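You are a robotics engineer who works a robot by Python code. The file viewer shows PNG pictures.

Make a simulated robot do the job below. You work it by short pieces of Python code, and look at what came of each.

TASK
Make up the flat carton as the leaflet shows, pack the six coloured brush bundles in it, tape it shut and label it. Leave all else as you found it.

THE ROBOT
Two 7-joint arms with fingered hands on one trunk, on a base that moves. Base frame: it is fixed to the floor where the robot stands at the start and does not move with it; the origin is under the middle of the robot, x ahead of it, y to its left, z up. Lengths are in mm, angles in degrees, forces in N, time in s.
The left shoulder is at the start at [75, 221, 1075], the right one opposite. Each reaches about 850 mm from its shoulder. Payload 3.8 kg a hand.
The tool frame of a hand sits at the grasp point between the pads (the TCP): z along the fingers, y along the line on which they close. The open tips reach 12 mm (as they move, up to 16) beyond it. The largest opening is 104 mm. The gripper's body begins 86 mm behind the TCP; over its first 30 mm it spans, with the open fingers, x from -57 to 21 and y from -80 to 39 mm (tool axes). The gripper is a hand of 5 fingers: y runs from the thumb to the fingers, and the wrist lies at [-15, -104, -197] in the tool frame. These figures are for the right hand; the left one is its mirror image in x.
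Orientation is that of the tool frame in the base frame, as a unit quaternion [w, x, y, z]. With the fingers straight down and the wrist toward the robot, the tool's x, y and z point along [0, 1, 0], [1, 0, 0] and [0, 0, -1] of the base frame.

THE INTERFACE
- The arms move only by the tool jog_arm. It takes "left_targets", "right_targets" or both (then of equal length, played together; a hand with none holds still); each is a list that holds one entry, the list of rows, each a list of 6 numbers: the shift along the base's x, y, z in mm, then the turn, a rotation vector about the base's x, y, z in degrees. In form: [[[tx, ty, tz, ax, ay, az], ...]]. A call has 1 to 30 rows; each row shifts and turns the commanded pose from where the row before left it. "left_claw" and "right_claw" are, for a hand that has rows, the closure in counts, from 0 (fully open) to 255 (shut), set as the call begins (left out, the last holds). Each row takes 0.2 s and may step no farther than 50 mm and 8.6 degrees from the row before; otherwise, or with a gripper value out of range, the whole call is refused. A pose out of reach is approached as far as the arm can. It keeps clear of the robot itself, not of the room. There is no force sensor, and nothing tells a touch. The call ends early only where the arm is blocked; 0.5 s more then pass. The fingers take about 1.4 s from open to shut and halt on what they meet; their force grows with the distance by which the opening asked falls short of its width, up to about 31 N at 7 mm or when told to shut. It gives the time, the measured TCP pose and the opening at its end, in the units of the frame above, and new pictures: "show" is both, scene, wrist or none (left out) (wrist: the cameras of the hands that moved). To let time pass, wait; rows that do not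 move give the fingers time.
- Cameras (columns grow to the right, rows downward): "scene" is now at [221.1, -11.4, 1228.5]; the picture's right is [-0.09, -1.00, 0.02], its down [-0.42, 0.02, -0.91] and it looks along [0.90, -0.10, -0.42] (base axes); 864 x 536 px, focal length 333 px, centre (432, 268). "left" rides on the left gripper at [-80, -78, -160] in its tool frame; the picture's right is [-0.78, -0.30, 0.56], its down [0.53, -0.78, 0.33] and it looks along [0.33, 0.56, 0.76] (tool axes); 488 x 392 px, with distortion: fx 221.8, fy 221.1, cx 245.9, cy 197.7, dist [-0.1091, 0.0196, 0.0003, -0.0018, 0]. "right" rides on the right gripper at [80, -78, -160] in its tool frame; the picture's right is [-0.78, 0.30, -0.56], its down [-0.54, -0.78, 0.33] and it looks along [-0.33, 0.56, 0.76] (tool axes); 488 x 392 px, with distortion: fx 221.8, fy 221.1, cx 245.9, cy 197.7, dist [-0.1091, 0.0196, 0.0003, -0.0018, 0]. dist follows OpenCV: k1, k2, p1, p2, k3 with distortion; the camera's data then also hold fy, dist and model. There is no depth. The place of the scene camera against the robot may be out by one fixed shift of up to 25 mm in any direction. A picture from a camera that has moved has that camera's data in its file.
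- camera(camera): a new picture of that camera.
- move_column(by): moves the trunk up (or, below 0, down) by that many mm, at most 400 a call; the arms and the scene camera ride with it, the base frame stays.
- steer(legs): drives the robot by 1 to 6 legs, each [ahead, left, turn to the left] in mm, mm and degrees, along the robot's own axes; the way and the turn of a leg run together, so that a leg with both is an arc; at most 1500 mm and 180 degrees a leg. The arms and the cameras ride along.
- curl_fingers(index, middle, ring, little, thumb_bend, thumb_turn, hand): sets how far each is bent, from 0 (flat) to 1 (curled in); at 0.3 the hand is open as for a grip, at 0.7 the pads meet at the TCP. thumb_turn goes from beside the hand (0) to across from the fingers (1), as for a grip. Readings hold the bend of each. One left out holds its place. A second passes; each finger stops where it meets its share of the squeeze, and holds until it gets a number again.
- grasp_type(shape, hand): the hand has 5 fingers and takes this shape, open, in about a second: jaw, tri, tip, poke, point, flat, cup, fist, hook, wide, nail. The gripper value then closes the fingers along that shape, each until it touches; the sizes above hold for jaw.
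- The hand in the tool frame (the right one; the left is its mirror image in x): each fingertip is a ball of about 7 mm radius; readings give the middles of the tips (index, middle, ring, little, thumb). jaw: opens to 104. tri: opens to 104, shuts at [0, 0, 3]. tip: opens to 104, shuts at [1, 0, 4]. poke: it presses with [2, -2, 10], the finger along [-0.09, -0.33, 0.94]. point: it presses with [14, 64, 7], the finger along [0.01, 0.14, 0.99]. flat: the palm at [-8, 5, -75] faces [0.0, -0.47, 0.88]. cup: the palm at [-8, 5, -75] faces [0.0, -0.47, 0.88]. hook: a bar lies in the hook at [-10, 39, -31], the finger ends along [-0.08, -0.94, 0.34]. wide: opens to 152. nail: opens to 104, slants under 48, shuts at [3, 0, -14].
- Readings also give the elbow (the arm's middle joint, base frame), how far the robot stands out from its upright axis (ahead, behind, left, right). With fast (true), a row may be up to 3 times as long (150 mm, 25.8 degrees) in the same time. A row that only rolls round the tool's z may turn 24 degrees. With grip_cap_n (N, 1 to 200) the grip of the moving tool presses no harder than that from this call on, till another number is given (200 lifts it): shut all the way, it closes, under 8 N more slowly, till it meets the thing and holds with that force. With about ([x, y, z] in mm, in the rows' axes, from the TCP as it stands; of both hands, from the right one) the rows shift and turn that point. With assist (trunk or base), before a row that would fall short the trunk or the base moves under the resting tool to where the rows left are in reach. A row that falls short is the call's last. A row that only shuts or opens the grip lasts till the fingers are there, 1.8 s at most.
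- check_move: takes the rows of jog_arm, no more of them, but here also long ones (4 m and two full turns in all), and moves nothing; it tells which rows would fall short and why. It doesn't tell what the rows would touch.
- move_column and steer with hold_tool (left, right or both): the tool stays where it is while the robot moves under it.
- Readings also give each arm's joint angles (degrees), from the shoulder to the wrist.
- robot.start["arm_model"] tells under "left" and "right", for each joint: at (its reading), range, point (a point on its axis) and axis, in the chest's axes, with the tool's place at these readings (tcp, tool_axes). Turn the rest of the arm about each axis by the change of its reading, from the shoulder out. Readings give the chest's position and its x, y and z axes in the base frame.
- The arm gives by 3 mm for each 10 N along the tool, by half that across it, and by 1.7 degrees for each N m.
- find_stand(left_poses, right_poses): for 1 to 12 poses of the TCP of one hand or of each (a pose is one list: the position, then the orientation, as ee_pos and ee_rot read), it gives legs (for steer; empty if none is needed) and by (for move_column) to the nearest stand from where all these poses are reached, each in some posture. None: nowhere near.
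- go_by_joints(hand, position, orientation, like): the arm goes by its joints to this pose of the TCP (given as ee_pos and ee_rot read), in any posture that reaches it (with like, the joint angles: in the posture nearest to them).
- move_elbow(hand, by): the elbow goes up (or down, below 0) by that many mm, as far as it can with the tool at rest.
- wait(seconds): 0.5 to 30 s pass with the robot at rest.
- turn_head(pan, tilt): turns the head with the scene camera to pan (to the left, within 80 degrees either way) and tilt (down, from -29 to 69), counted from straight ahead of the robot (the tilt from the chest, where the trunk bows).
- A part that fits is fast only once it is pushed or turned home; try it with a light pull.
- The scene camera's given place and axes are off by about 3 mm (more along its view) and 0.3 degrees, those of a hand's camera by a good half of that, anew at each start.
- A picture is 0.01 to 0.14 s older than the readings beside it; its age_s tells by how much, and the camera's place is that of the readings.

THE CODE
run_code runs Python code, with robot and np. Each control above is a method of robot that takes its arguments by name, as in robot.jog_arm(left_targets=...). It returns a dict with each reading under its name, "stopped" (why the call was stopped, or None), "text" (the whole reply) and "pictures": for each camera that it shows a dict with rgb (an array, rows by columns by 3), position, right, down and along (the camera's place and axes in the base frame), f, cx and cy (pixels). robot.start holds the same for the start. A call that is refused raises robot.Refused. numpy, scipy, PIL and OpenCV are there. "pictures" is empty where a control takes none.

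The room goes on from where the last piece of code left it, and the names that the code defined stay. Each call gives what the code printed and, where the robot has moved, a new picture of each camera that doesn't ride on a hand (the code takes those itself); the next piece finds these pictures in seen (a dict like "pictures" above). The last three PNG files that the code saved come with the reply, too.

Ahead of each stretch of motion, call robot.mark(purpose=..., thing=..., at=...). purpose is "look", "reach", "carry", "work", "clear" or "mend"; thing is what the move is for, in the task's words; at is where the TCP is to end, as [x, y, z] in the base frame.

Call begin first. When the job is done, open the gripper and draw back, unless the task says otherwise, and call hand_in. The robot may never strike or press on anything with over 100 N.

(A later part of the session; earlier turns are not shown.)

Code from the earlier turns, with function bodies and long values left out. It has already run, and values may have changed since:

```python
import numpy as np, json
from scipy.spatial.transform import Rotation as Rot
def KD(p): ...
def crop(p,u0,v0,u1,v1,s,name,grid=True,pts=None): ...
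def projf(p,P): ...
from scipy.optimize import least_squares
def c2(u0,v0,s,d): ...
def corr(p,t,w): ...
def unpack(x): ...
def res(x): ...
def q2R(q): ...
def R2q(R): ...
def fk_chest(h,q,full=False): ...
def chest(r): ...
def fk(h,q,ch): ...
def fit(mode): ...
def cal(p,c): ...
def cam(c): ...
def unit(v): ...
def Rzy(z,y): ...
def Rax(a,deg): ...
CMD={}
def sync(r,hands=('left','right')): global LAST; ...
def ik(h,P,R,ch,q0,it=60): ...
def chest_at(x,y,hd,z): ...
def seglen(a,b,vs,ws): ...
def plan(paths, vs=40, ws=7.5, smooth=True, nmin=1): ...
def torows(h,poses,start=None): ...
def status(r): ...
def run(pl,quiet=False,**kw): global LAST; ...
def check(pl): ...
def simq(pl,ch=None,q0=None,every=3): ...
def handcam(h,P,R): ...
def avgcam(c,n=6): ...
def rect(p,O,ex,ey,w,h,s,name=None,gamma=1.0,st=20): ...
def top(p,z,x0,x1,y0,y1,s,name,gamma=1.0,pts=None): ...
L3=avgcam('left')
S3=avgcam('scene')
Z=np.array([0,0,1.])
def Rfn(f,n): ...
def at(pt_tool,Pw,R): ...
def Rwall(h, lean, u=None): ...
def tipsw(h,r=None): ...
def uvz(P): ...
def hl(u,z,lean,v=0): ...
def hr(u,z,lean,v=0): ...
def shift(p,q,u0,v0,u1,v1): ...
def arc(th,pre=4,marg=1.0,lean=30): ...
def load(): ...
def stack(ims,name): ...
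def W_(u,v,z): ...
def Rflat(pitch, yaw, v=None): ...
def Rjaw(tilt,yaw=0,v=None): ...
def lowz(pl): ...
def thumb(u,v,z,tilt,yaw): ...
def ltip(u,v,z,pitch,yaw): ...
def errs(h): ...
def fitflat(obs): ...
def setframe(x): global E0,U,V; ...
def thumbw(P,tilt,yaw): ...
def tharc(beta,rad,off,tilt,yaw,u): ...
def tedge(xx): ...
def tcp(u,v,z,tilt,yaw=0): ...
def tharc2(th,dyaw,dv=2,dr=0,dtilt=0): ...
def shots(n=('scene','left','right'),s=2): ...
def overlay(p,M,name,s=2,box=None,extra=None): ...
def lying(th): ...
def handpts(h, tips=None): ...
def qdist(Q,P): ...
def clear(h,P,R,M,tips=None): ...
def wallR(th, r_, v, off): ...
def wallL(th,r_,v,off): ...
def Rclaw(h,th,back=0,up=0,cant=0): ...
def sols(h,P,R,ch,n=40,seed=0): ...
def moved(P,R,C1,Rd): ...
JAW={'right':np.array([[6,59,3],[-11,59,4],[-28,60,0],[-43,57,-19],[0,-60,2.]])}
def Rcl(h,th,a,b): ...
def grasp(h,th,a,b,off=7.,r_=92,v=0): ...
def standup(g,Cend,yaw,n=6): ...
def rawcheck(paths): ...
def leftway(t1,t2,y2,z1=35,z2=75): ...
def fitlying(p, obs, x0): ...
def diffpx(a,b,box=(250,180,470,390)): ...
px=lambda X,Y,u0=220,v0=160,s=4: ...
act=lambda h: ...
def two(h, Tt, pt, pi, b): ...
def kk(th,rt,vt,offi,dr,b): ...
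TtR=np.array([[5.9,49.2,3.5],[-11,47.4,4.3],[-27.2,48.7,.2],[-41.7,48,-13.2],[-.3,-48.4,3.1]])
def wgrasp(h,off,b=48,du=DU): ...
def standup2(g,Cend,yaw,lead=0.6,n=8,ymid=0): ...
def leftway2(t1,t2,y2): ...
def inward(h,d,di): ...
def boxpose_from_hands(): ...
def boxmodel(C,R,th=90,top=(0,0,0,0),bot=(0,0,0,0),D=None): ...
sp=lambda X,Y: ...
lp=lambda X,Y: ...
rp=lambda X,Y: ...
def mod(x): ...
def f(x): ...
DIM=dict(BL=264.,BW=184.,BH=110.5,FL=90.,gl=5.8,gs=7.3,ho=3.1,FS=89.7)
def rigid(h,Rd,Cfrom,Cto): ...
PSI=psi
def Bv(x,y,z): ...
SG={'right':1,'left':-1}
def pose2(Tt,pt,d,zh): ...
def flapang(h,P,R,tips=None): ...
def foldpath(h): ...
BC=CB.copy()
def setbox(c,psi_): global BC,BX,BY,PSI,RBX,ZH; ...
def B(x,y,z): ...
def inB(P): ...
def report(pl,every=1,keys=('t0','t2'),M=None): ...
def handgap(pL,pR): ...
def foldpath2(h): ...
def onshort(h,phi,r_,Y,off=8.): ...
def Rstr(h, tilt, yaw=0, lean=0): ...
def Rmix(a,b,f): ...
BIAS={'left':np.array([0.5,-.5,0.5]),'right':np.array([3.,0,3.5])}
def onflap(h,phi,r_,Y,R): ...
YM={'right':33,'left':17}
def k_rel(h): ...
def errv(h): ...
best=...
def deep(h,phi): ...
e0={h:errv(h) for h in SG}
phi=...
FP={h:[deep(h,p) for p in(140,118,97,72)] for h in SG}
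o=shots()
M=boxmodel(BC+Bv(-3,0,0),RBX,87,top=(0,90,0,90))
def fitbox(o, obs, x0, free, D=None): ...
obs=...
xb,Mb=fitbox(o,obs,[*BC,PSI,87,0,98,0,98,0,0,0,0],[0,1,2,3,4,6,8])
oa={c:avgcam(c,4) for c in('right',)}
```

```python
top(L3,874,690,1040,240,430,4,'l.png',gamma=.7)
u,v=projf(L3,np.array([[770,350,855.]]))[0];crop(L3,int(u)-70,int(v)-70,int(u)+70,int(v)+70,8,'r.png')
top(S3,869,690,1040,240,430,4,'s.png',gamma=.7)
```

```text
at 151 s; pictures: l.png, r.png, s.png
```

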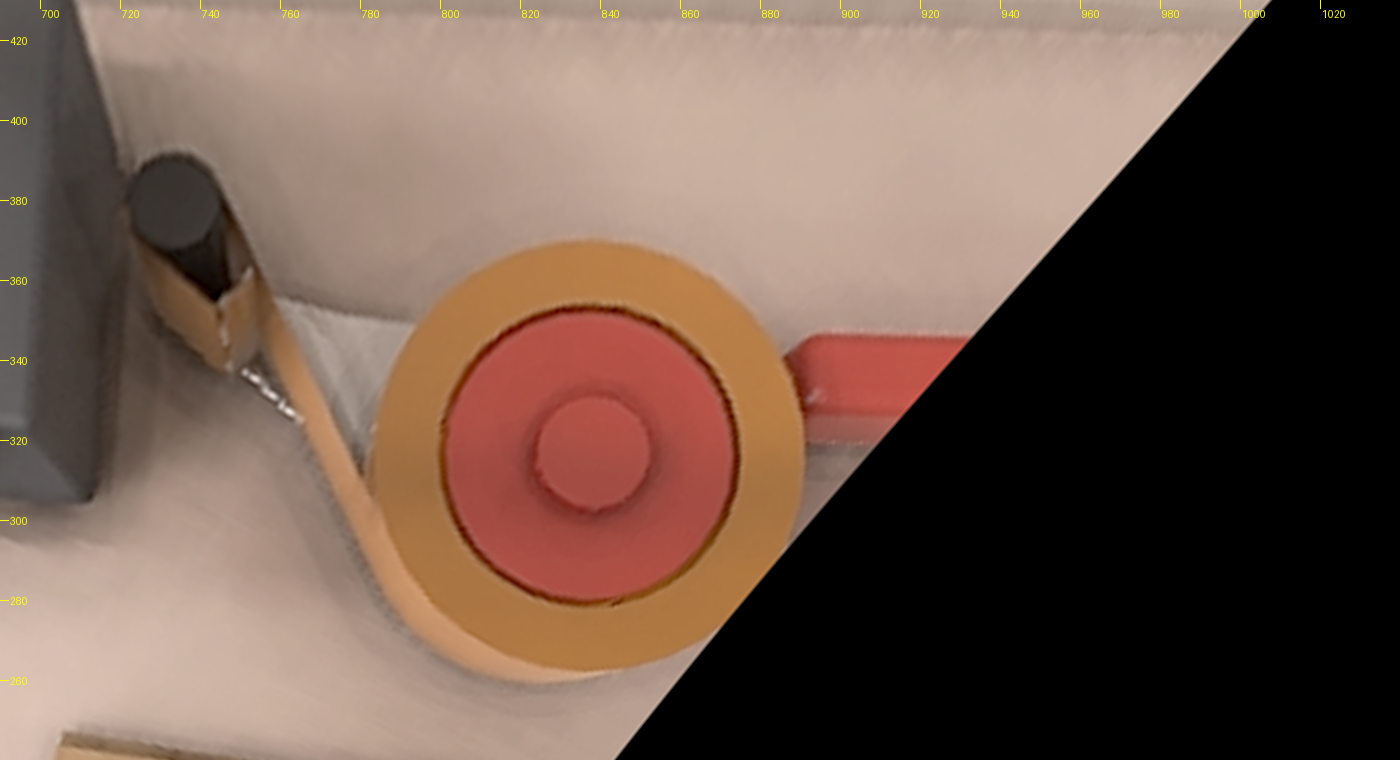

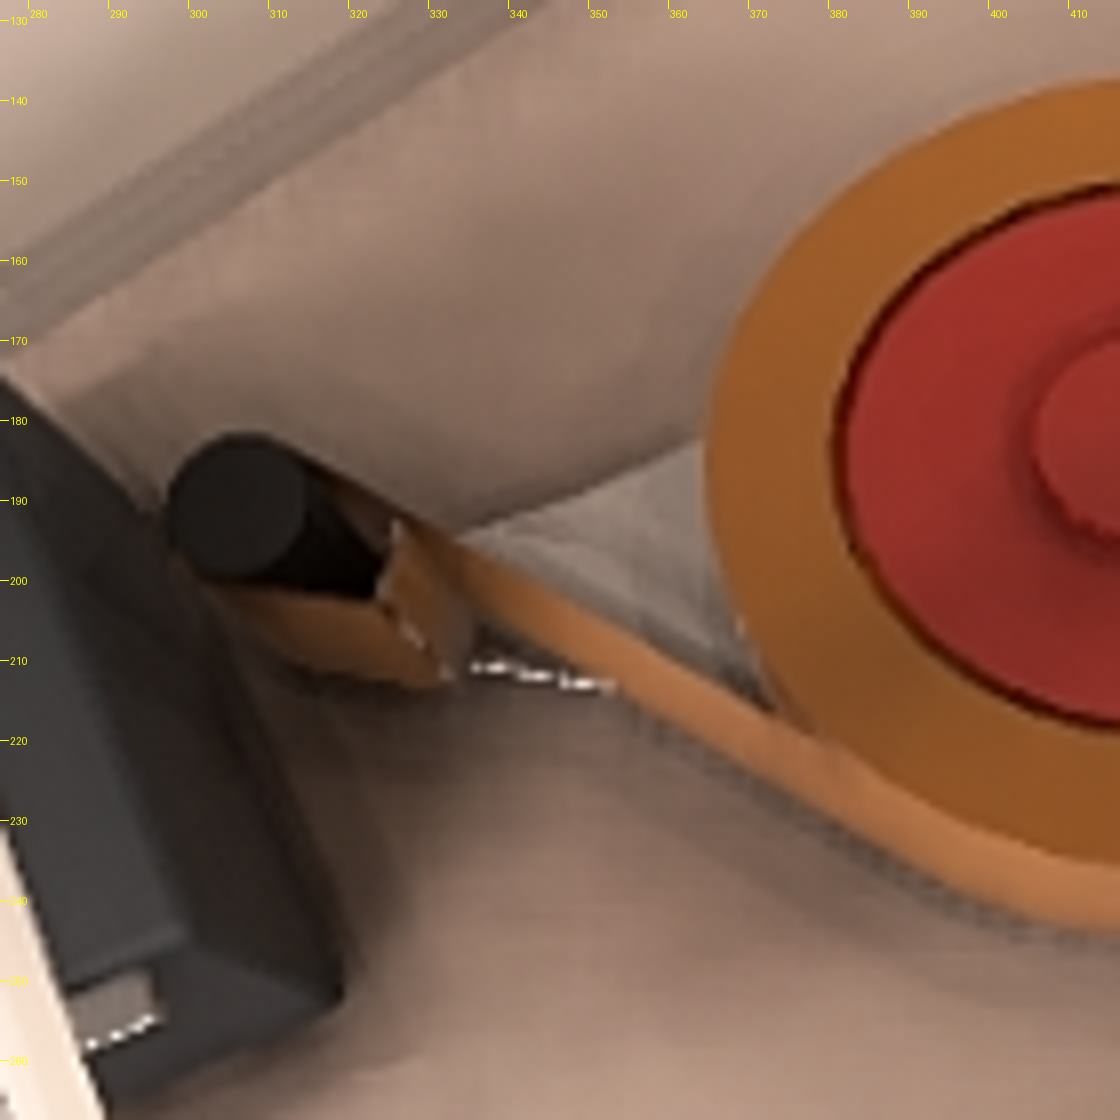

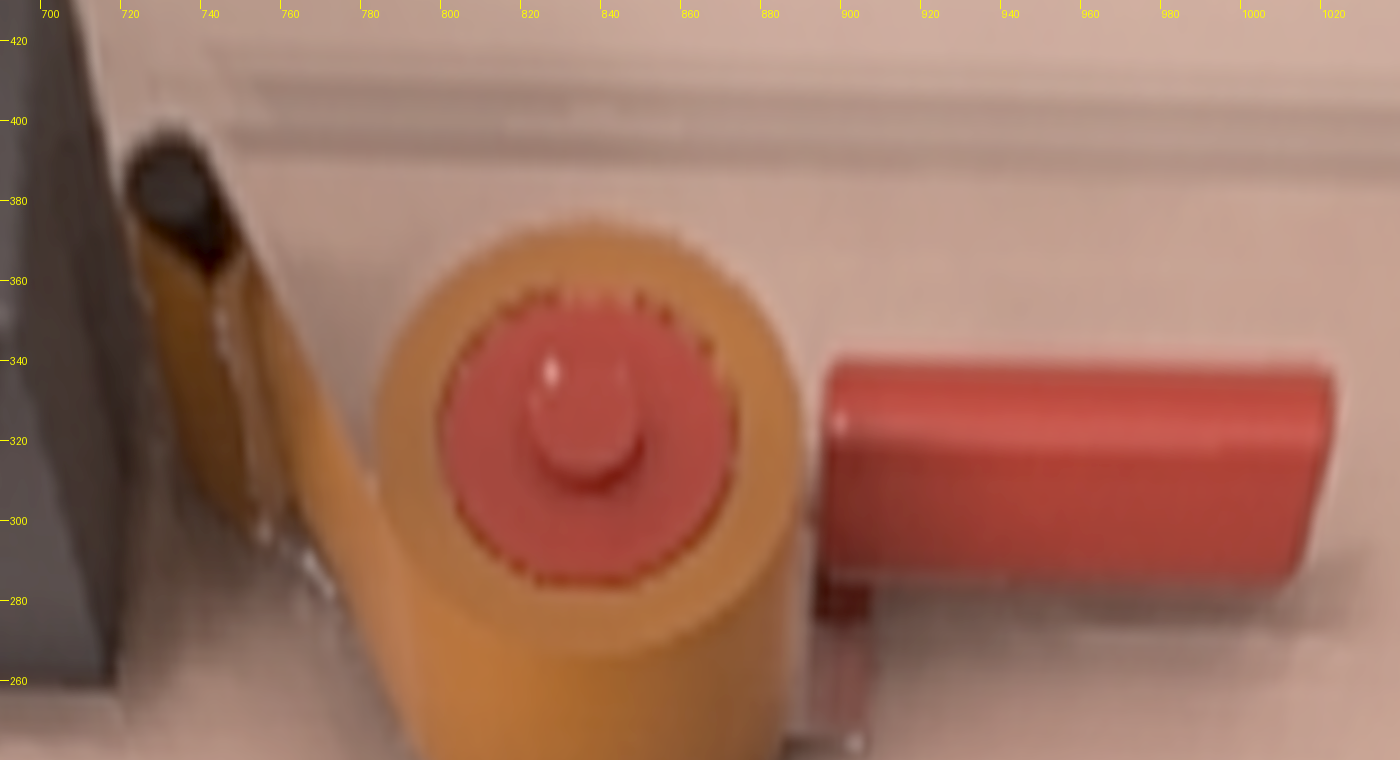

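```python
G0=(np.array([733.5,380,850.]),Rot.identity())     # gun frame as it lies: x up the handle, y travel, z hub side
def gunballs():
    b=[((0,0,z),12,'roller') for z in(-14,0,14)]+[((10.8,-26.7,z),2,'blade') for z in(-22,0,22)]
    for a in np.radians(np.arange(0,360,30)):
        for z in(-13,13): b.append(((103.5+42*np.cos(a),-63.5+42*np.sin(a),z),13,'roll'))
    b+=[((x_,-38,0),17,'handle') for x_ in np.arange(180,280,16)]+[((165,-68,-27),4,'plate'),((165,-20,-27),4,'plate'),((50,-30,-27),4,'plate')]
    return np.array([x[0] for x in b],float),np.array([x[1] for x in b],float),[x[2] for x in b]
GB=gunballs()
def rel(a,b): return a[1].inv().apply(b[0]-a[0]),a[1].inv()*b[1]     # b seen from a
def mul(a,b): return a[0]+a[1].apply(b[0]),a[1]*b[1]
def inv(a): return -a[1].inv().apply(a[0]),a[1].inv()
RG=Rzy(-Z,np.array([0,1.,0]));GRASP=(np.array([927,342,840.]),RG);TG=rel(G0,GRASP)   # tool in the gun frame
def gunpose(X,z,lam,Y=0):
    a=np.radians(lam);h=Bv(-np.sin(a),0,np.cos(a));t=Bv(-np.cos(a),0,-np.sin(a))
    return B(X,Y,z),Rot.from_matrix(np.array([h,t,np.cross(h,t)]).T)
SHUT={'right':np.array([[6,20,4],[-11,20,4],[-27,21,0],[-42,22,-12],[0,-20,3.]])}
def bodyballs(h,P,R,q,ch,tips):
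    c,rad,nm=handpts(h,tips);c=R.apply(c)+P;pts=fk(h,q,ch)[2];sh,el,wr=pts[1],pts[3],pts[5]
    ex=[(wr+(el-wr)*t,42+12*t,'fore') for t in np.linspace(.15,1,7)]+[(el+(sh-el)*t,62,'upper') for t in np.linspace(0,.7,4)]
    return np.vstack([c,[e[0] for e in ex]]),np.concatenate([rad,[e[1] for e in ex]]),nm+[e[2] for e in ex]
def addgun(bb,g): return np.vstack([bb[0],g[1].apply(GB[0])+g[0]]),np.concatenate([bb[1],GB[1]]),bb[2]+GB[2]
def gap(a,b):
    D=np.linalg.norm(a[0][:,None]-b[0][None],axis=2)-a[1][:,None]-b[1][None];j=np.unravel_index(D.argmin(),D.shape);return round(D.min()),a[2][j[0]],b[2][j[1]]
def gapq(a,M,skip=()):
    best=(999,'','')
    for k,Q in M.items():
        d=qdist(Q,a[0])-a[1];d=np.where([n in skip for n in a[2]],999,d);j=d.argmin();best=min(best,(round(d[j]),a[2][j],k))
    return best
ROOM={'leaf':np.array([[1090,197,821],[1509,186,821],[1510,333,1085],[1094,344,1085.]]),'leafside':np.array([[1090,197,821],[1094,420,821],[1094,420,900],[1090,197,900.]]),'wall':np.array([[400,470,700],[1600,440,700],[1600,440,1500],[400,470,1500.]])}
STROKE=[(146,-50,-20),(146,5,-15),(100,17,-5),(0,17,0),(-110,17,15),(-146,3,50),(-146,-50,60),(-150,-55,25)]
for stand in[(880,-527,88.5,1283),(800,-520,88.5,1283),(780,-500,78,1283),(780,-500,78,1230),(760,-470,88.5,1308)]:
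    ch=chest_at(*stand);print('stand',stand)
    for q0 in([60,50,-70,100,-30,30,0],):
        q=np.array(q0,float)
        for X,z,lam in STROKE:
            g=gunpose(X,z,lam);P,R=mul(g,TG);q,e=ik('right',P,R,ch,q);pts=fk('right',q,ch)[2]
            print('  ',X,z,lam,np.round(q).astype(int),round(e,1),'elb',pts[3].round(),'wr',pts[5].round(),round(np.linalg.norm(pts[5]-pts[1])))
```

```text
stand (880, -527, 88.5, 1283)
   146 -50 -20 [ 16  55 -25 108  -9  21  -7] 0.0 elb [1336. -449. 1116.] wr [1207. -146. 1118.] 412
   146 5 -15 [ 28  64 -32 115 -10  12   1] 0.0 elb [1359. -432. 1165.] wr [1193. -149. 1191.] 384
   100 17 -5 [ 61  66 -65 123  -3  -5  -6] 0.0 elb [1360. -386. 1218.] wr [1117. -164. 1233.] 350
   0 17 0 [ 72  48 -76 125   3 -26 -15] 0.0 elb [1306. -310. 1215.] wr [1002. -187. 1247.] 340
   -110 17 15 [ 85  17 -85 113  12 -49 -27] 0.0 elb [1164. -225. 1249.] wr [ 836. -219. 1276.] 394
   -146 3 50 [ 93 -20 -93  79  31 -63 -55] 0.0 elb [ 981. -243. 1283.] wr [ 652. -255. 1267.] 517
   -146 -50 60 [ 73 -21 -90  75  16 -63 -72] 24.3 elb [ 976. -260. 1193.] wr [ 647. -257. 1195.] 528
   -150 -55 25 [ 61  -1 -77  99   2 -55 -54] 0.0 elb [1074. -258. 1135.] wr [ 755. -235. 1215.] 447
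stand (800, -520, 88.5, 1283)
   146 -50 -20 [ 10  65 -20 103   4  32 -12] 0.0 elb [1284. -464. 1156.] wr [1207. -146. 1118.] 434
   146 5 -15 [ 16  73 -20 110   3  25  -7] 0.0 elb [1299. -461. 1197.] wr [1193. -149. 1191.] 404
   100 17 -5 [ 40  76 -43 122 -10   9   3] 0.0 elb [1301. -437. 1223.] wr [1117. -164. 1233.] 356
   0 17 0 [ 68  64 -71 130   6 -14 -17] 0.0 elb [1276. -368. 1229.] wr [1002. -187. 1247.] 319
   -110 17 15 [ 83  33 -83 125  14 -45 -30] 0.0 elb [1163. -249. 1244.] wr [ 836. -219. 1276.] 339
   -146 3 50 [ 94  -4 -93 100  29 -67 -52] 0.0 elb [ 978. -213. 1288.] wr [ 652. -255. 1267.] 445
   -146 -50 60 [  90  -14 -102   90   27  -67  -54] 0.0 elb [ 932. -224. 1265.] wr [ 612. -263. 1199.] 482
   -150 -55 25 [ 78  17 -90 115   6 -53 -35] 0.0 elb [1084. -226. 1210.] wr [ 755. -235. 1215.] 384
stand (780, -500, 78, 1283)
   146 -50 -20 [ 35  60 -44  96   1  36  -8] 0.0 elb [1260. -469. 1154.] wr [1207. -146. 1118.] 460
   146 5 -15 [ 44  65 -47 104  -4  29   0] 0.0 elb [1273. -469. 1188.] wr [1193. -149. 1191.] 431
   100 17 -5 [ 60  66 -62 116 -15  14   8] 0.0 elb [1278. -451. 1218.] wr [1117. -164. 1233.] 381
   0 17 0 [ 82  56 -86 125  -7  -9   0] 0.0 elb [1261. -391. 1250.] wr [1002. -187. 1247.] 339
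   -110 17 15 [100  26 -97 124   9 -37 -13] 0.0 elb [1158. -278. 1312.] wr [ 836. -219. 1276.] 347
   -146 3 50 [ 111  -13 -102  101   37  -55  -39] 0.0 elb [ 966. -245. 1367.] wr [ 652. -255. 1267.] 441
   -146 -50 60 [  96  -21 -105   91   30  -63  -51] 0.0 elb [ 927. -240. 1290.] wr [ 612. -263. 1199.] 476
   -150 -55 25 [ 81  10 -94 115   7 -49 -33] 0.0 elb [1084. -248. 1224.] wr [ 755. -235. 1215.] 385
stand (780, -500, 78, 1230)
   146 -50 -20 [ 40  66 -42 104   3  31  -3] 0.0 elb [1277. -468. 1127.] wr [1207. -146. 1118.] 430
   146 5 -15 [ 53  70 -48 109  -5  26   8] 0.0 elb [1286. -464. 1160.] wr [1193. -149. 1191.] 409
   100 17 -5 [ 77  70 -69 120 -21  12  22] 0.0 elb [1288. -443. 1197.] wr [1117. -164. 1233.] 364
   0 17 0 [106  57 -97 129  -6 -11  12] 0.0 elb [1267. -382. 1256.] wr [1002. -187. 1247.] 324
   -110 17 15 [ 124   25 -104  125   14  -35    2] 0.0 elb [1149. -289. 1354.] wr [ 836. -219. 1276.] 339
   -146 3 50 [ 137  -14 -104  102   51  -46  -30] 0.0 elb [ 950. -284. 1406.] wr [ 652. -255. 1267.] 436
   -146 -50 60 [ 109  -21 -100   95   40  -64  -50] 0.0 elb [ 928. -232. 1284.] wr [ 612. -263. 1199.] 464
   -150 -55 25 [ 93  10 -91 118  17 -53 -32] 0.0 elb [1084. -228. 1215.] wr [ 755. -235. 1215.] 371
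stand (760, -470, 88.5, 1308)
   146 -50 -20 [ 44  86 -73 104  41  48 -40] 0.0 elb [1272. -427. 1277.] wr [1207. -146. 1118.] 430
   146 5 -15 [ 49  92 -68 113  38  39 -36] 0.0 elb [1275. -447. 1304.] wr [1194. -149. 1191.] 394
   100 17 -5 [ 52  91 -65 126  39  20 -44] 0.0 elb [1274. -445. 1305.] wr [1117. -164. 1233.] 334
   0 17 0 [ 29  72 -39 138  20  -9 -38] 0.0 elb [1255. -396. 1224.] wr [1002. -187. 1247.] 281
   -110 17 15 [ 50  36 -61 137  14 -50 -53] 0.0 elb [1139. -266. 1154.] wr [ 836. -219. 1276.] 283
   -146 3 50 [ 65   1 -81 114  11 -80 -69] 0.0 elb [ 964. -196. 1181.] wr [ 652. -255. 1267.] 390
   -146 -50 60 [ 62  -5 -91 103   6 -80 -70] 0.0 elb [ 935. -206. 1169.] wr [ 612. -263. 1199.] 433
   -150 -55 25 [ 51  23 -77 127  -1 -57 -53] 0.0 elb [1074. -244. 1132.] wr [ 755. -235. 1215.] 332
at 151 s; pictures: none, as the robot has not moved
```

```python
OBS={**Mb,**ROOM}
def family(h,P,R,ch,tips,obs,n=14,gun=None):
    out=[]
    for s_ in sols(h,P,R,ch,n):
        q=s_[:7];bb=bodyballs(h,P,R,q,ch,tips)
        if gun: bb=addgun(bb,gun)
        out.append((q.round().astype(int).tolist(),s_[7:].round().tolist(),gapq(bb,obs)))
    return out
for stand in[(880,-410,88.5,1200),(880,-410,88.5,1130),(930,-410,88.5,1160),(900,-450,88.5,1082),(880,-420,88.5,1082)]:
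    ch=chest_at(*stand);sh=fk('right',np.zeros(7),ch)[2][1]
    for tilt in(0,12):
        R=Rjaw(tilt,0,np.array([0,1.,0]));P=GRASP[0];wr=P+R.apply([-15,-104,-197])
        f_=family('right',P,R,ch,JAW['right'],OBS,10)
        print(stand,tilt,'sh',sh.round(),'d',round(np.linalg.norm(wr-sh)),f_[:1],f_[-1:])
```

```text
(880, -410, 88.5, 1200) 0 sh [1102. -371. 1196.] d 649 [] []
(880, -410, 88.5, 1200) 12 sh [1102. -371. 1196.] d 620 [([67, -12, -23, 22, -9, -38, 31], [1037.0, -109.0, 1080.0], (-9, 'fore', 'w1'))] [([81, -5, -103, 23, -125, 32, -127], [1056.0, -93.0, 1113.0], (1, 'fore', 'w1'))]
(880, -410, 88.5, 1130) 0 sh [1103. -352. 1123.] d 617 [([77, -17, 0, 27, -17, -59, 16], [1024.0, -81.0, 1041.0], (-6, 'fore', 'w1'))] [([98, -4, -113, 27, -93, 46, -142], [1065.0, -62.0, 1098.0], (15, 'fore', 't2'))]
(880, -410, 88.5, 1130) 12 sh [1103. -352. 1123.] d 585 [([60, -18, -4, 51, -20, -55, 15], [1018.0, -118.0, 966.0], (-19, 'fore', 'w1'))] [([91, 10, -94, 51, -137, 47, -119], [1131.0, -64.0, 1071.0], (20, 'fore', 'w1'))]
(930, -410, 88.5, 1160) 0 sh [1152. -360. 1154.] d 645 [] []
(930, -410, 88.5, 1160) 12 sh [1152. -360. 1154.] d 614 [([67, -19, -10, 30, -23, -46, 29], [1057.0, -109.0, 1036.0], (-6, 'fore', 'w1'))] [([91, -7, -112, 30, -121, 38, -118], [1099.0, -76.0, 1102.0], (12, 'fore', 'w1'))]
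(900, -450, 88.5, 1082) 0 sh [1123. -379. 1073.] d 644 [] []
(900, -450, 88.5, 1082) 12 sh [1123. -379. 1073.] d 609 [([77, -16, -10, 35, -14, -54, 22], [1043.0, -113.0, 979.0], (-10, 'fore', 'w1'))] [([104, -1, -111, 35, -111, 42, -126], [1096.0, -87.0, 1066.0], (8, 'fore', 'w1'))]
(880, -420, 88.5, 1082) 0 sh [1103. -349. 1073.] d 610 [([81, -21, 10, 35, -24, -66, 11], [1011.0, -82.0, 995.0], (-21, 'upper', 'w0'))] [([106, 1, -110, 35, -96, 51, -139], [1085.0, -56.0, 1078.0], (24, 'fore', 't2'))]
(880, -420, 88.5, 1082) 12 sh [1103. -349. 1073.] d 575 [([66, -14, -11, 56, -13, -63, 18], [1033.0, -106.0, 925.0], (-12, 'fore', 'w1'))] [([98, 12, -92, 57, -133, 52, -121], [1143.0, -60.0, 1045.0], (23, 'fore', 'w1'))]
at 151 s; pictures: none, as the robot has not moved
```

```python
YA=np.array([0,1.,0])
def Rgun(b,tilt): return Rax([1,0,0],tilt)*Rax(YA,b)*RG
for stand in[(880,-410,88.5,1180),(880,-410,88.5,1130),(860,-430,88.5,1110)]:
    ch=chest_at(*stand);sh=fk('right',np.zeros(7),ch)[2][1]
    for b,tilt in((22,10),(28,10)):
        R=Rgun(b,tilt);P=np.array([918,342,851.]);wr=P+R.apply([-15,-104,-197])
        f_=family('right',P,R,ch,JAW['right'],OBS,10)
        print(stand,b,tilt,'wr',wr.round(),'d',round(np.linalg.norm(wr-sh)),f_[:1],f_[-1:])
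GRASP=(np.array([918,342,851.]),Rgun(24,10));TG=rel(G0,GRASP)
print((GRASP[1].apply(SHUT['right'])+GRASP[0]).round())
for stand in[(800,-527,88.5,1308),(760,-527,88.5,1308),(760,-560,85,1308)]:
    ch=chest_at(*stand);print('stand',stand)
    q=np.array([60,50,-70,100,-30,30,0.])
    for X,z,lam in STROKE:
        g=gunpose(X,z,lam);P,R=mul(g,TG);q,e=ik('right',P,R,ch,q);pts=fk('right',q,ch)[2]
        print('  ',X,z,lam,np.round(q).astype(int),round(e,1),'elb',pts[3].round(),'wr',pts[5].round(),round(np.linalg.norm(pts[5]-pts[1])),'cam',inB(handcam('right',P,R)['position'])[0].round())
```

```text
(880, -410, 88.5, 1180) 22 10 wr [1006.  209. 1007.] d 606 [([61, -12, 3, 38, 9, -43, 4], [1048.0, -118.0, 1027.0], (17, 'upper', 'w0'))] [([85, 9, -100, 38, -101, 22, -137], [1128.0, -82.0, 1104.0], (43, 'f1', 'wall'))]
(880, -410, 88.5, 1180) 28 10 wr [1024.  211.  997.] d 608 [([61, -10, 3, 37, 19, -42, 0], [1058.0, -116.0, 1026.0], (27, 'upper', 'w0'))] [([96, 3, -142, 37, -4, 9, 170], [1108.0, -74.0, 1142.0], (43, 'f1', 'wall'))]
(880, -410, 88.5, 1130) 22 10 wr [1006.  209. 1007.] d 581 [([61, -5, -13, 54, 17, -53, 16], [1075.0, -110.0, 959.0], (42, 'fore', 'w1'))] [([85, 17, -82, 54, -121, 34, -130], [1168.0, -75.0, 1049.0], (43, 'f1', 'wall'))]
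(880, -410, 88.5, 1130) 28 10 wr [1024.  211.  997.] d 582 [([59, -8, -5, 53, 19, -52, 9], [1066.0, -114.0, 955.0], (34, 'upper', 'w0'))] [([84, 19, -82, 53, -113, 29, -135], [1175.0, -78.0, 1046.0], (43, 'f1', 'wall'))]
(860, -430, 88.5, 1110) 22 10 wr [1006.  209. 1007.] d 588 [([66, -8, -4, 50, 14, -55, 10], [1047.0, -114.0, 956.0], (16, 'upper', 'w0'))] [([92, 17, -90, 50, -108, 32, -135], [1149.0, -85.0, 1055.0], (43, 'f1', 'wall'))]
(860, -430, 88.5, 1110) 28 10 wr [1024.  211.  997.] d 590 [([65, -4, -8, 49, 25, -52, 10], [1065.0, -114.0, 954.0], (33, 'upper', 'w0'))] [([93, 19, -93, 49, -96, 26, -142], [1156.0, -86.0, 1056.0], (43, 'f1', 'wall'))]
[[911. 362. 853.]
 [926. 363. 846.]
 [943. 365. 844.]
 [961. 365. 849.]
 [917. 323. 845.]]
stand (800, -527, 88.5, 1308)
   146 -50 -20 [ 54  72 -66  87  -5  51  15] 0.0 elb [1293. -423. 1246.] wr [1250. -104. 1174.] 491 cam [ 343. -163.   66.]
   146 5 -15 [ 62  75 -66  95 -15  46  28] 0.0 elb [1299. -430. 1270.] wr [1232. -108. 1251.] 464 cam [ 333. -163.  138.]
   100 17 -5 [ 74  74 -71 109 -37  34  49] 0.0 elb [1296. -417. 1284.] wr [1145. -125. 1300.] 411 cam [ 261. -163.  180.]
   0 17 0 [ 87  63 -84 119 -74  23  88] 0.0 elb [1272. -365. 1300.] wr [1024. -149. 1316.] 368 cam [ 146. -163.  193.]
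   -110 17 15 [  91   32  -83  116 -120   45  133] 0.0 elb [1158. -257. 1311.] wr [ 839. -185. 1351.] 381 cam [ -15. -163.  225.]
   -146 3 50 [ 101  -12  -93   84 -118   70  127] 0.0 elb [ 940. -239. 1353.] wr [ 611. -230. 1334.] 502 cam [-187. -163.  228.]
   -146 -50 60 [  80  -21  -90   73 -138   80  116] 4.8 elb [ 896. -256. 1260.] wr [ 567. -240. 1258.] 535 cam [-226. -163.  165.]
   -150 -55 25 [  70   12  -74  107 -140   63  125] 0.0 elb [1062. -244. 1209.] wr [ 745. -203. 1291.] 418 cam [ -92. -163.  167.]
stand (760, -527, 88.5, 1308)
   146 -50 -20 [ 54  72 -66  81  -5  57  15] 0.0 elb [1254. -425. 1249.] wr [1250. -104. 1174.] 510 cam [ 343. -163.   66.]
   146 5 -15 [ 62  76 -64  89 -13  53  26] 0.0 elb [1261. -435. 1272.] wr [1232. -108. 1251.] 483 cam [ 333. -163.  138.]
   100 17 -5 [ 70  77 -67 105 -32  40  43] 0.0 elb [1262. -433. 1284.] wr [1145. -125. 1300.] 425 cam [ 261. -163.  180.]
   0 17 0 [ 82  68 -78 118 -63  27  75] 0.0 elb [1246. -391. 1292.] wr [1024. -149. 1316.] 371 cam [ 146. -163.  193.]
   -110 17 15 [  87   39  -78  120 -116   45  126] 0.0 elb [1150. -277. 1295.] wr [ 839. -185. 1351.] 364 cam [ -15. -163.  225.]
   -146 3 50 [  98   -4  -92   93 -121   72  127] 0.0 elb [ 940. -229. 1344.] wr [ 611. -230. 1334.] 469 cam [-187. -163.  228.]
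   -146 -50 60 [  94  -15 -101   82 -124   73  126] 0.0 elb [ 884. -240. 1318.] wr [ 560. -240. 1258.] 507 cam [-226. -163.  165.]
   -150 -55 25 [  86   22  -88  113 -133   52  136] 0.0 elb [1073. -239. 1283.] wr [ 745. -203. 1291.] 393 cam [ -92. -163.  167.]
stand (760, -560, 85, 1308)
   146 -50 -20 [ 60  59 -66  68 -13  61  20] 0.0 elb [1230. -428. 1229.] wr [1250. -104. 1174.] 549 cam [ 343. -163.   66.]
   146 5 -15 [ 68  63 -67  77 -19  56  30] 0.0 elb [1241. -437. 1257.] wr [1232. -108. 1251.] 523 cam [ 333. -163.  138.]
   100 17 -5 [ 76  65 -72  94 -34  43  43] 0.0 elb [1245. -438. 1277.] wr [1145. -125. 1300.] 468 cam [ 261. -163.  180.]
   0 17 0 [ 88  58 -85 107 -54  27  66] 0.0 elb [1229. -406. 1301.] wr [1024. -149. 1316.] 417 cam [ 146. -163.  193.]
   -110 17 15 [  94   33  -85  110 -108   38  120] 0.0 elb [1140. -317. 1321.] wr [ 839. -185. 1351.] 407 cam [ -15. -163.  225.]
   -146 3 50 [ 104   -8  -97   84 -114   63  122] 0.0 elb [ 935. -280. 1367.] wr [ 611. -230. 1334.] 499 cam [-187. -163.  228.]
   -146 -50 60 [  99  -20 -105   73 -117   65  121] 0.0 elb [ 876. -291. 1335.] wr [ 560. -240. 1258.] 534 cam [-226. -163.  165.]
   -150 -55 25 [  92   17  -93  104 -126   44  132] 0.0 elb [1065. -282. 1309.] wr [ 745. -203. 1291.] 431 cam [ -92. -163.  167.]
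at 151 s; pictures: none, as the robot has not moved
```

```python
CL={'right':np.array([[6,7,4],[-11,7,4],[-27,8,0],[-42,10,-12],[0,-8,3.]])};CL['left']=CL['right']*[-1,1,1]
def longang(h,P,R,side,tips):
    c,rad,nm=handpts(h,tips);w=inB(R.apply(c)+P);yi=DIM['BW']/2-side*w[:,1];z=w[:,2]-DIM['ho'];r_=np.hypot(yi,z)
    ok=(r_<90+rad*.7)&(r_>rad+8)&(abs(w[:,0])<126+rad*.5)&((z>0)|(yi>0))
    if not ok.any(): return None
    a=np.degrees(np.arctan2(yi,z)+np.arcsin(np.clip((rad+1.5)/r_,0,1)));a=np.where(ok,a,-99);j=a.argmax();return round(a[j]),nm[j],round(r_[j])
def Rdown(h,b,tilt,yaw=0):
    # y to the far side, z down; b: wrist leans outward; tilt: wrist leans to the robot
    return Rax(Z,yaw)*Rax(BX,tilt)*Rax(BY,SG[h]*b)*Rzy(-Z,BY)
def onlong(side,al,r_,X,off=8.):
    a=np.radians(al);i=r_*np.sin(a)-off*np.cos(a);z=r_*np.cos(a)+off*np.sin(a)
    return B(X,side*(DIM['BW']/2-i),z+DIM['ho'])
def crease(h,al,r_=62):
    side=SG[h];R=Rdown(h,27,{'left':-4,'right':4}[h],SG[h]*14)
    off=np.interp(al,[0,45,90],[26,20,8]) if h=='right' else np.interp(al,[0,45,90],[20,12,8])
    P,R=at(CL[h][2],onlong(side,al,r_,SG[h]*58,off),R);return P-BIAS[h],R
BIAS={'left':np.array([0.5,-1,0.5]),'right':np.array([2.,-.5,3.])}
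TT_={'right':CL['right'],'left':CL['left']}
FP={}
for h in SG:
    P,R=CMD[h];c=crease(h,-8,66)
    FP[h]=[(P+Z*55,Rmix(R,c[1],.2)),(B(SG[h]*70,SG[h]*45,128),Rmix(R,c[1],.65)),(c[0]+Z*52,c[1]),c]+[crease(h,a) for a in(10,30,50,70,92)]
pl=plan(FP,vs=[35,35,30,25,16,16,16,14,12],ws=7)
for i in range(len(pl['left'])):
    print(i,[(inB(pl[h][i][0])[0].round().tolist(),longang(h,pl[h][i][0]+BIAS[h],pl[h][i][1],SG[h],CL[h]),gapq((pl[h][i][1].apply(handpts(h,CL[h] if i>4 else TtR*[SG[h],1,1])[0])+pl[h][i][0],*handpts(h,CL[h])[1:]),{k:Mb[k] for k in('t0','t2')})) for h in('left','right')],handgap(pl['left'][i],pl['right'][i]))
check(pl);simq(pl,every=5)
```

```text
0 [([-119.0, -2.0, 49.0], None, (32, 'f3', 't2')), ([120.0, 18.0, 46.0], (68, 'th', 87), (14, 'f3', 't2'))] (164, 'f1', 'f1')
1 [([-119.0, -2.0, 72.0], None, (28, 'f3', 't2')), ([120.0, 18.0, 69.0], (49, 'f1', 91), (10, 'f3', 't2'))] (169, 'f1', 'f1')
2 [([-116.0, -4.0, 89.0], None, (29, 'f3', 't2')), ([117.0, 19.0, 87.0], None, (10, 'f3', 't2'))] (167, 'f0', 'f0')
3 [([-107.0, -11.0, 104.0], None, (39, 'f3', 't2')), ([107.0, 24.0, 103.0], None, (17, 'f2', 't2'))] (153, 'f0', 'f0')
4 [([-94.0, -22.0, 117.0], None, (31, 'th', 't0')), ([94.0, 30.0, 117.0], None, (22, 'f2', 't2'))] (136, 'f0', 'f0')
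5 [([-80.0, -34.0, 125.0], None, (50, 'th', 't0')), ([80.0, 38.0, 125.0], None, (29, 'f3', 't2'))] (122, 'f1', 'f0')
6 [([-68.0, -48.0, 128.0], None, (40, 'th', 't0')), ([68.0, 47.0, 128.0], None, (27, 'f2', 't2'))] (115, 'f1', 'f0')
7 [([-56.0, -73.0, 129.0], None, (26, 'th', 't0')), ([56.0, 66.0, 128.0], None, (18, 'f2', 't2'))] (125, 'f1', 'f0')
8 [([-45.0, -105.0, 130.0], None, (17, 'f2', 't0')), ([44.0, 91.0, 127.0], None, (20, 'f1', 't2'))] (141, 'f0', 'cam')
9 [([-38.0, -129.0, 130.0], None, (24, 'f3', 't0')), ([36.0, 110.0, 126.0], None, (23, 'th', 't2'))] (155, 'f0', 'cam')
10 [([-37.0, -133.0, 123.0], None, (19, 'f2', 't0')), ([35.0, 113.0, 118.0], None, (17, 'th', 't2'))] (159, 'f0', 'cam')
11 [([-37.0, -133.0, 90.0], (2, 'f2', 86), (-4, 'f2', 't0')), ([35.0, 113.0, 85.0], (-3, 'th', 83), (-3, 'th', 't2'))] (159, 'f0', 'cam')
12 [([-37.0, -131.0, 78.0], (12, 'f2', 87), (-8, 'f3', 't0')), ([35.0, 111.0, 74.0], (9, 'th', 90), (-9, 'th', 't2'))] (157, 'f0', 'cam')
13 [([-37.0, -112.0, 80.0], (22, 'f2', 92), (-8, 'f3', 't0')), ([35.0, 93.0, 77.0], (20, 'th', 96), (-2, 'th', 't2'))] (136, 'f0', 'cam')
14 [([-37.0, -97.0, 78.0], (29, 'f2', 80), (-8, 'f0', 't0')), ([35.0, 78.0, 77.0], (24, 'th', 77), (-8, 'f2', 't2'))] (118, 'f0', 'th')
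15 [([-37.0, -82.0, 75.0], (39, 'f2', 84), (-7, 'th', 't0')), ([35.0, 63.0, 76.0], (33, 'th', 82), (-5, 'f1', 't2'))] (98, 'f0', 'th')
16 [([-37.0, -68.0, 68.0], (49, 'f2', 86), (-7, 'th', 't0')), ([35.0, 48.0, 69.0], (44, 'th', 84), (-10, 'f1', 't2'))] (81, 'f0', 'th')
17 [([-37.0, -59.0, 59.0], (57, 'f2', 87), (-3, 'th', 't0')), ([35.0, 37.0, 61.0], (54, 'th', 86), (0, 'f2', 't2'))] (70, 'f0', 'th')
18 [([-37.0, -51.0, 50.0], (65, 'f2', 88), (-2, 'th', 't0')), ([35.0, 28.0, 51.0], (63, 'th', 87), (9, 'f2', 't2'))] (65, 'f0', 'f0')
19 [([-37.0, -47.0, 41.0], (74, 'f2', 62), (2, 'th', 't0')), ([35.0, 22.0, 40.0], (71, 'f2', 63), (14, 'f2', 't2'))] (59, 'f0', 'f0')
20 [([-37.0, -43.0, 31.0], (83, 'f2', 63), (3, 'th', 't0')), ([35.0, 18.0, 29.0], (82, 'f2', 63), (19, 'f2', 't2'))] (55, 'f0', 'f0')
21 [([-37.0, -41.0, 21.0], (92, 'f2', 63), (2, 'th', 't0')), ([35.0, 16.0, 18.0], (92, 'f2', 63), (20, 'f2', 't2'))] (53, 'f0', 'f0')
22 rows; left hand would fall short: row 7, 8, 9, 10 (row 7: joint 6, 7 at its end (1 is at the shoulder); short by 19.0 mm and 7.0 degrees; another posture of the arm reaches the last pose; with assist the robot looks for a place from which the rows are in reach)
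left fingertips at the last pose, as now bent (base frame): [[809.0, -32.0, 1038.0], [794.0, -31.0, 1031.0], [777.0, -30.0, 1025.0], [757.0, -28.0, 1033.0], [798.0, -130.0, 1044.0]]
right fingertips at the last pose, as now bent (base frame): [[832.0, 32.0, 1044.0], [846.0, 39.0, 1036.0], [860.0, 46.0, 1032.0], [879.0, 53.0, 1039.0], [880.0, -55.0, 1035.0]]
right 0 [ 102   32 -118   69  -16   55   98] 0.0 elb [1234. -260. 1315.]
right 5 [ 119   29 -129   80  -11   36  136] 0.0 elb [1224. -275. 1387.]
right 10 [ 120    9 -140   65   -3   28  167] 0.0 elb [1128. -251. 1400.]
right 15 [ 123   15 -142   82   -4   16  165] 0.0 elb [1159. -262. 1410.]
right 20 [ 122   19 -143   94   -6    6  163] 0.0 elb [1182. -264. 1402.]
right 21 [ 120   19 -142   94   -7    5  162] 0.0 elb [1183. -261. 1395.]
left 0 [ 46  66 -45 107 -75  53 144] 0.0 elb [ 400. -387. 1197.]
left 4 [ 142   63 -145  116  -49   27  170] 10.2 elb [ 405. -386. 1379.]
left 5 [ 142   61 -145  115  -42   27  170] 29.3 elb [ 412. -380. 1386.]
left 6 [ 141   59 -145  114  -36   26  170] 48.0 elb [ 416. -374. 1389.]
left 7 [ 140   59 -145  117  -31   24  170] 70.1 elb [ 416. -371. 1387.]
left 8 [ 138   60 -145  121  -27   19  170] 93.1 elb [ 414. -370. 1380.]
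left 9 [ 135   60 -145  125  -21   12  170] 111.4 elb [ 414. -367. 1373.]
left 10 [ 132   60 -145  127  -19    6  170] 116.2 elb [ 413. -363. 1366.]
left 11 [ 127   61 -145  128  -22    1  170] 108.6 elb [ 410. -359. 1349.]
left 15 [ 142   50 -145  133   67  -30  100] 0.0 elb [ 444. -355. 1418.]
left 20 [ 132   47 -145  124   60  -25  102] 0.0 elb [ 457. -324. 1398.]
left 21 [ 129   47 -144  123   57  -25  104] 0.0 elb [ 457. -319. 1391.]
at 151 s; pictures: scene
```

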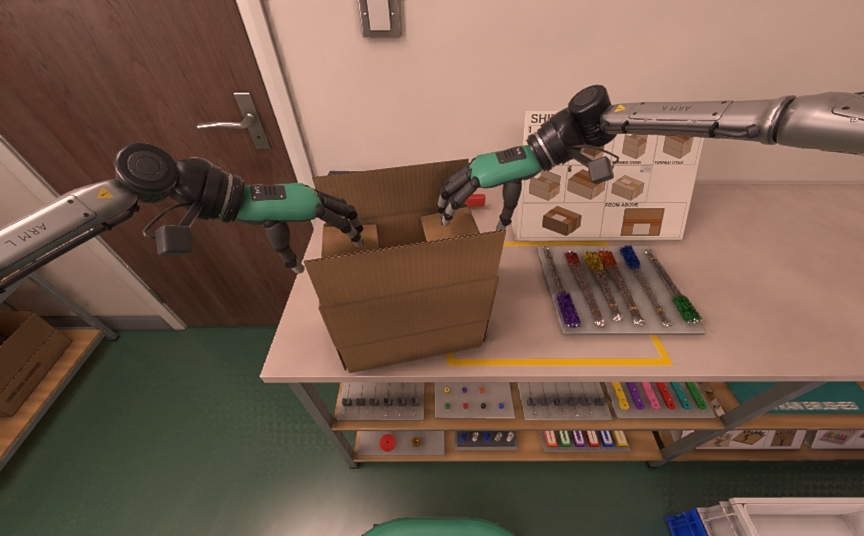

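```python
RC={'left':Rstr('left',30,18,26),'right':Rstr('right',24,42,0)}
def crease(h,al,r_=62):
    side=SG[h];R=RC[h];X=SG[h]*48
    ref=CL[h][2] if h=='left' else (CL[h][0]+CL[h][4])/2
    # offset so that the hand just touches a flap at angle al
    best=None
    for off in np.arange(2,45,.5):
        P,_=at(ref,onlong(side,al,r_,X,off),R);c,rad,_n=handpts(h,CL[h]);Q=boxmodel(BC,RBX,top=(al,None,al,None),bot=None)['t2' if side>0 else 't0']
        w=R.apply(c)+P;n=np.cross(unit(Q[1]-Q[0]),unit(Q[3]-Q[0]));ok=qdist(Q,w)-rad
        if ok.min()>=-.5: break
    return P-BIAS[h],R
FP={}
for h in SG:
    P,R=CMD[h];c=crease(h,-7,66)
    FP[h]=[(P+Z*50,Rmix(R,c[1],.25)),(B(SG[h]*85,SG[h]*40,130),Rmix(R,c[1],.75)),(c[0]+Z*50,c[1]),c]+[crease(h,a) for a in(10,30,50,70,92)]
pl=plan(FP,vs=[35,35,30,25,16,16,16,14,12],ws=7)
for i in range(len(pl['left'])):
    print(i,[(inB(pl[h][i][0])[0].round().tolist(),longang(h,pl[h][i][0]+BIAS[h],pl[h][i][1],SG[h],CL[h]),gapq((pl[h][i][1].apply(handpts(h,CL[h] if i>4 else TtR*[SG[h],1,1])[0])+pl[h][i][0],*handpts(h,CL[h])[1:]),{k:Mb[k] for k in('t0','t2','w1','w3')})) for h in('left','right')],handgap(pl['left'][i],pl['right'][i]))
check(pl);simq(pl,every=5)
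```

```text
0 [([-119.0, -2.0, 55.0], None, (39, 'f3', 't2')), ([120.0, 18.0, 52.0], (64, 'th', 90), (15, 'f3', 't2'))] (164, 'f1', 'f1')
1 [([-116.0, -4.0, 86.0], None, (52, 'f3', 't2')), ([117.0, 19.0, 83.0], None, (18, 'f3', 't2'))] (164, 'f1', 'f0')
2 [([-101.0, -20.0, 116.0], None, (55, 'th', 't0')), ([102.0, 28.0, 115.0], None, (35, 'f2', 't2'))] (142, 'f1', 'f0')
3 [([-85.0, -40.0, 130.0], None, (35, 'th', 't0')), ([85.0, 40.0, 130.0], None, (45, 'f1', 't2'))] (131, 'f1', 'f0')
4 [([-72.0, -67.0, 127.0], None, (12, 'th', 't0')), ([72.0, 64.0, 129.0], None, (42, 'f1', 't2'))] (143, 'f2', 'f0')
5 [([-59.0, -101.0, 121.0], None, (14, 'th', 't0')), ([60.0, 102.0, 125.0], None, (18, 'th', 't2'))] (142, 'f1', 'cam')
6 [([-50.0, -129.0, 111.0], None, (26, 'f1', 't0')), ([52.0, 135.0, 120.0], None, (30, 'th', 't2'))] (153, 'f2', 'cam')
7 [([-47.0, -139.0, 98.0], None, (23, 'f2', 't0')), ([49.0, 147.0, 112.0], None, (32, 'th', 't2'))] (160, 'f2', 'cam')
8 [([-47.0, -139.0, 69.0], (-11, 'f2', 86), (10, 'f3', 't0')), ([49.0, 147.0, 83.0], (-13, 'th', 97), (9, 'th', 't2'))] (160, 'f2', 'cam')
9 [([-47.0, -139.0, 50.0], (-7, 'f3', 81), (9, 'f3', 't0')), ([49.0, 147.0, 64.0], (0, 'th', 94), (1, 'th', 't2'))] (160, 'f2', 'cam')
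10 [([-47.0, -123.0, 50.0], (5, 'f3', 79), (-8, 'f3', 't0')), ([49.0, 133.0, 70.0], (8, 'th', 99), (-10, 'th', 't2'))] (145, 'f2', 'cam')
11 [([-47.0, -109.0, 50.0], (15, 'f3', 79), (-9, 'f2', 't0')), ([49.0, 117.0, 72.0], (6, 'th', 80), (-7, 'th', 't2'))] (133, 'f2', 'cam')
12 [([-47.0, -100.0, 48.0], (21, 'f3', 80), (-6, 'f1', 't0')), ([49.0, 101.0, 71.0], (17, 'th', 80), (-3, 'th', 't2'))] (124, 'f1', 'cam')
13 [([-47.0, -92.0, 45.0], (29, 'f2', 62), (-7, 'f1', 't0')), ([49.0, 85.0, 69.0], (28, 'th', 82), (-9, 'f0', 't2'))] (118, 'f1', 'cam')
14 [([-47.0, -83.0, 41.0], (38, 'f2', 63), (-9, 'th', 't0')), ([49.0, 71.0, 64.0], (39, 'th', 84), (-6, 'f1', 't2'))] (115, 'f1', 'cam')
15 [([-47.0, -75.0, 36.0], (49, 'th', 32), (-8, 'f1', 't0')), ([49.0, 57.0, 55.0], (49, 'th', 85), (-9, 'f2', 't2'))] (114, 'f1', 'cam')
16 [([-47.0, -69.0, 32.0], (61, 'th', 33), (-12, 'th', 't0')), ([49.0, 47.0, 45.0], (59, 'th', 64), (-3, 'f3', 't2'))] (108, 'f2', 'f0')
17 [([-47.0, -63.0, 28.0], (71, 'th', 35), (-16, 'th', 't0')), ([49.0, 40.0, 35.0], (71, 'th', 64), (4, 'f3', 't2'))] (96, 'f2', 'f0')
18 [([-47.0, -57.0, 23.0], (82, 'th', 38), (-11, 'th', 't0')), ([49.0, 35.0, 24.0], (82, 'th', 65), (9, 'f3', 't2'))] (87, 'f2', 'f0')
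19 [([-47.0, -51.0, 16.0], (92, 'th', 42), (-17, 'th', 't0')), ([49.0, 32.0, 12.0], (92, 'th', 65), (11, 'cam', 't0'))] (81, 'f2', 'f0')
20 rows; left hand would fall short: row 7, 8 (row 7: joint 4, 7 at its end (1 is at the shoulder); short by 30.0 mm and 2.0 degrees; another posture of the arm reaches the last pose; with assist the robot looks for a place from which the rows are in reach)
left fingertips at the last pose, as now bent (base frame): [[834.0, -84.0, 1059.0], [827.0, -71.0, 1067.0], [819.0, -59.0, 1077.0], [806.0, -57.0, 1094.0], [752.0, -98.0, 1007.0]]
right fingertips at the last pose, as now bent (base frame): [[827.0, 28.0, 1052.0], [836.0, 42.0, 1052.0], [846.0, 55.0, 1056.0], [859.0, 65.0, 1069.0], [909.0, -14.0, 1013.0]]
right 0 [ 103   34 -118   72  -16   52   96] 0.0 elb [1244. -266. 1318.]
right 5 [ 111   25 -121   72  -13   28  118] 0.0 elb [1202. -254. 1358.]
right 10 [ 102   19 -119   63  -12   23  115] 0.0 elb [1175. -237. 1318.]
right 15 [ 108   31 -124   89  -14   10  116] 0.0 elb [1231. -263. 1340.]
right 19 [ 103   34 -123   93  -16    6  112] 0.0 elb [1245. -266. 1315.]
left 0 [ 43  68 -42 109 -71  49 133] 0.0 elb [ 394. -398. 1198.]
left 5 [  23   84  -30  142 -102   15  161] 5.1 elb [ 367. -459. 1250.]
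left 6 [  0  69  -8 142 -97  25 144] 25.2 elb [ 384. -473. 1173.]
left 7 [ -8  57  -4 142 -98  31 134] 30.8 elb [ 411. -498. 1117.]
left 8 [ -15   44   -2  142 -104   37  126] 22.5 elb [ 450. -533. 1072.]
left 9 [ -19   35   -1  142 -108   41  121] 16.0 elb [ 485. -558. 1047.]
left 10 [ -17   31   -1  142 -112   45  123] 5.5 elb [ 502. -554. 1034.]
left 15 [  -9   31   -4  133 -111   46  121] 0.0 elb [ 506. -519. 1028.]
left 19 [  -6   30   -5  127 -107   45  116] 0.0 elb [ 510. -506. 1025.]
at 151 s; pictures: scene
```

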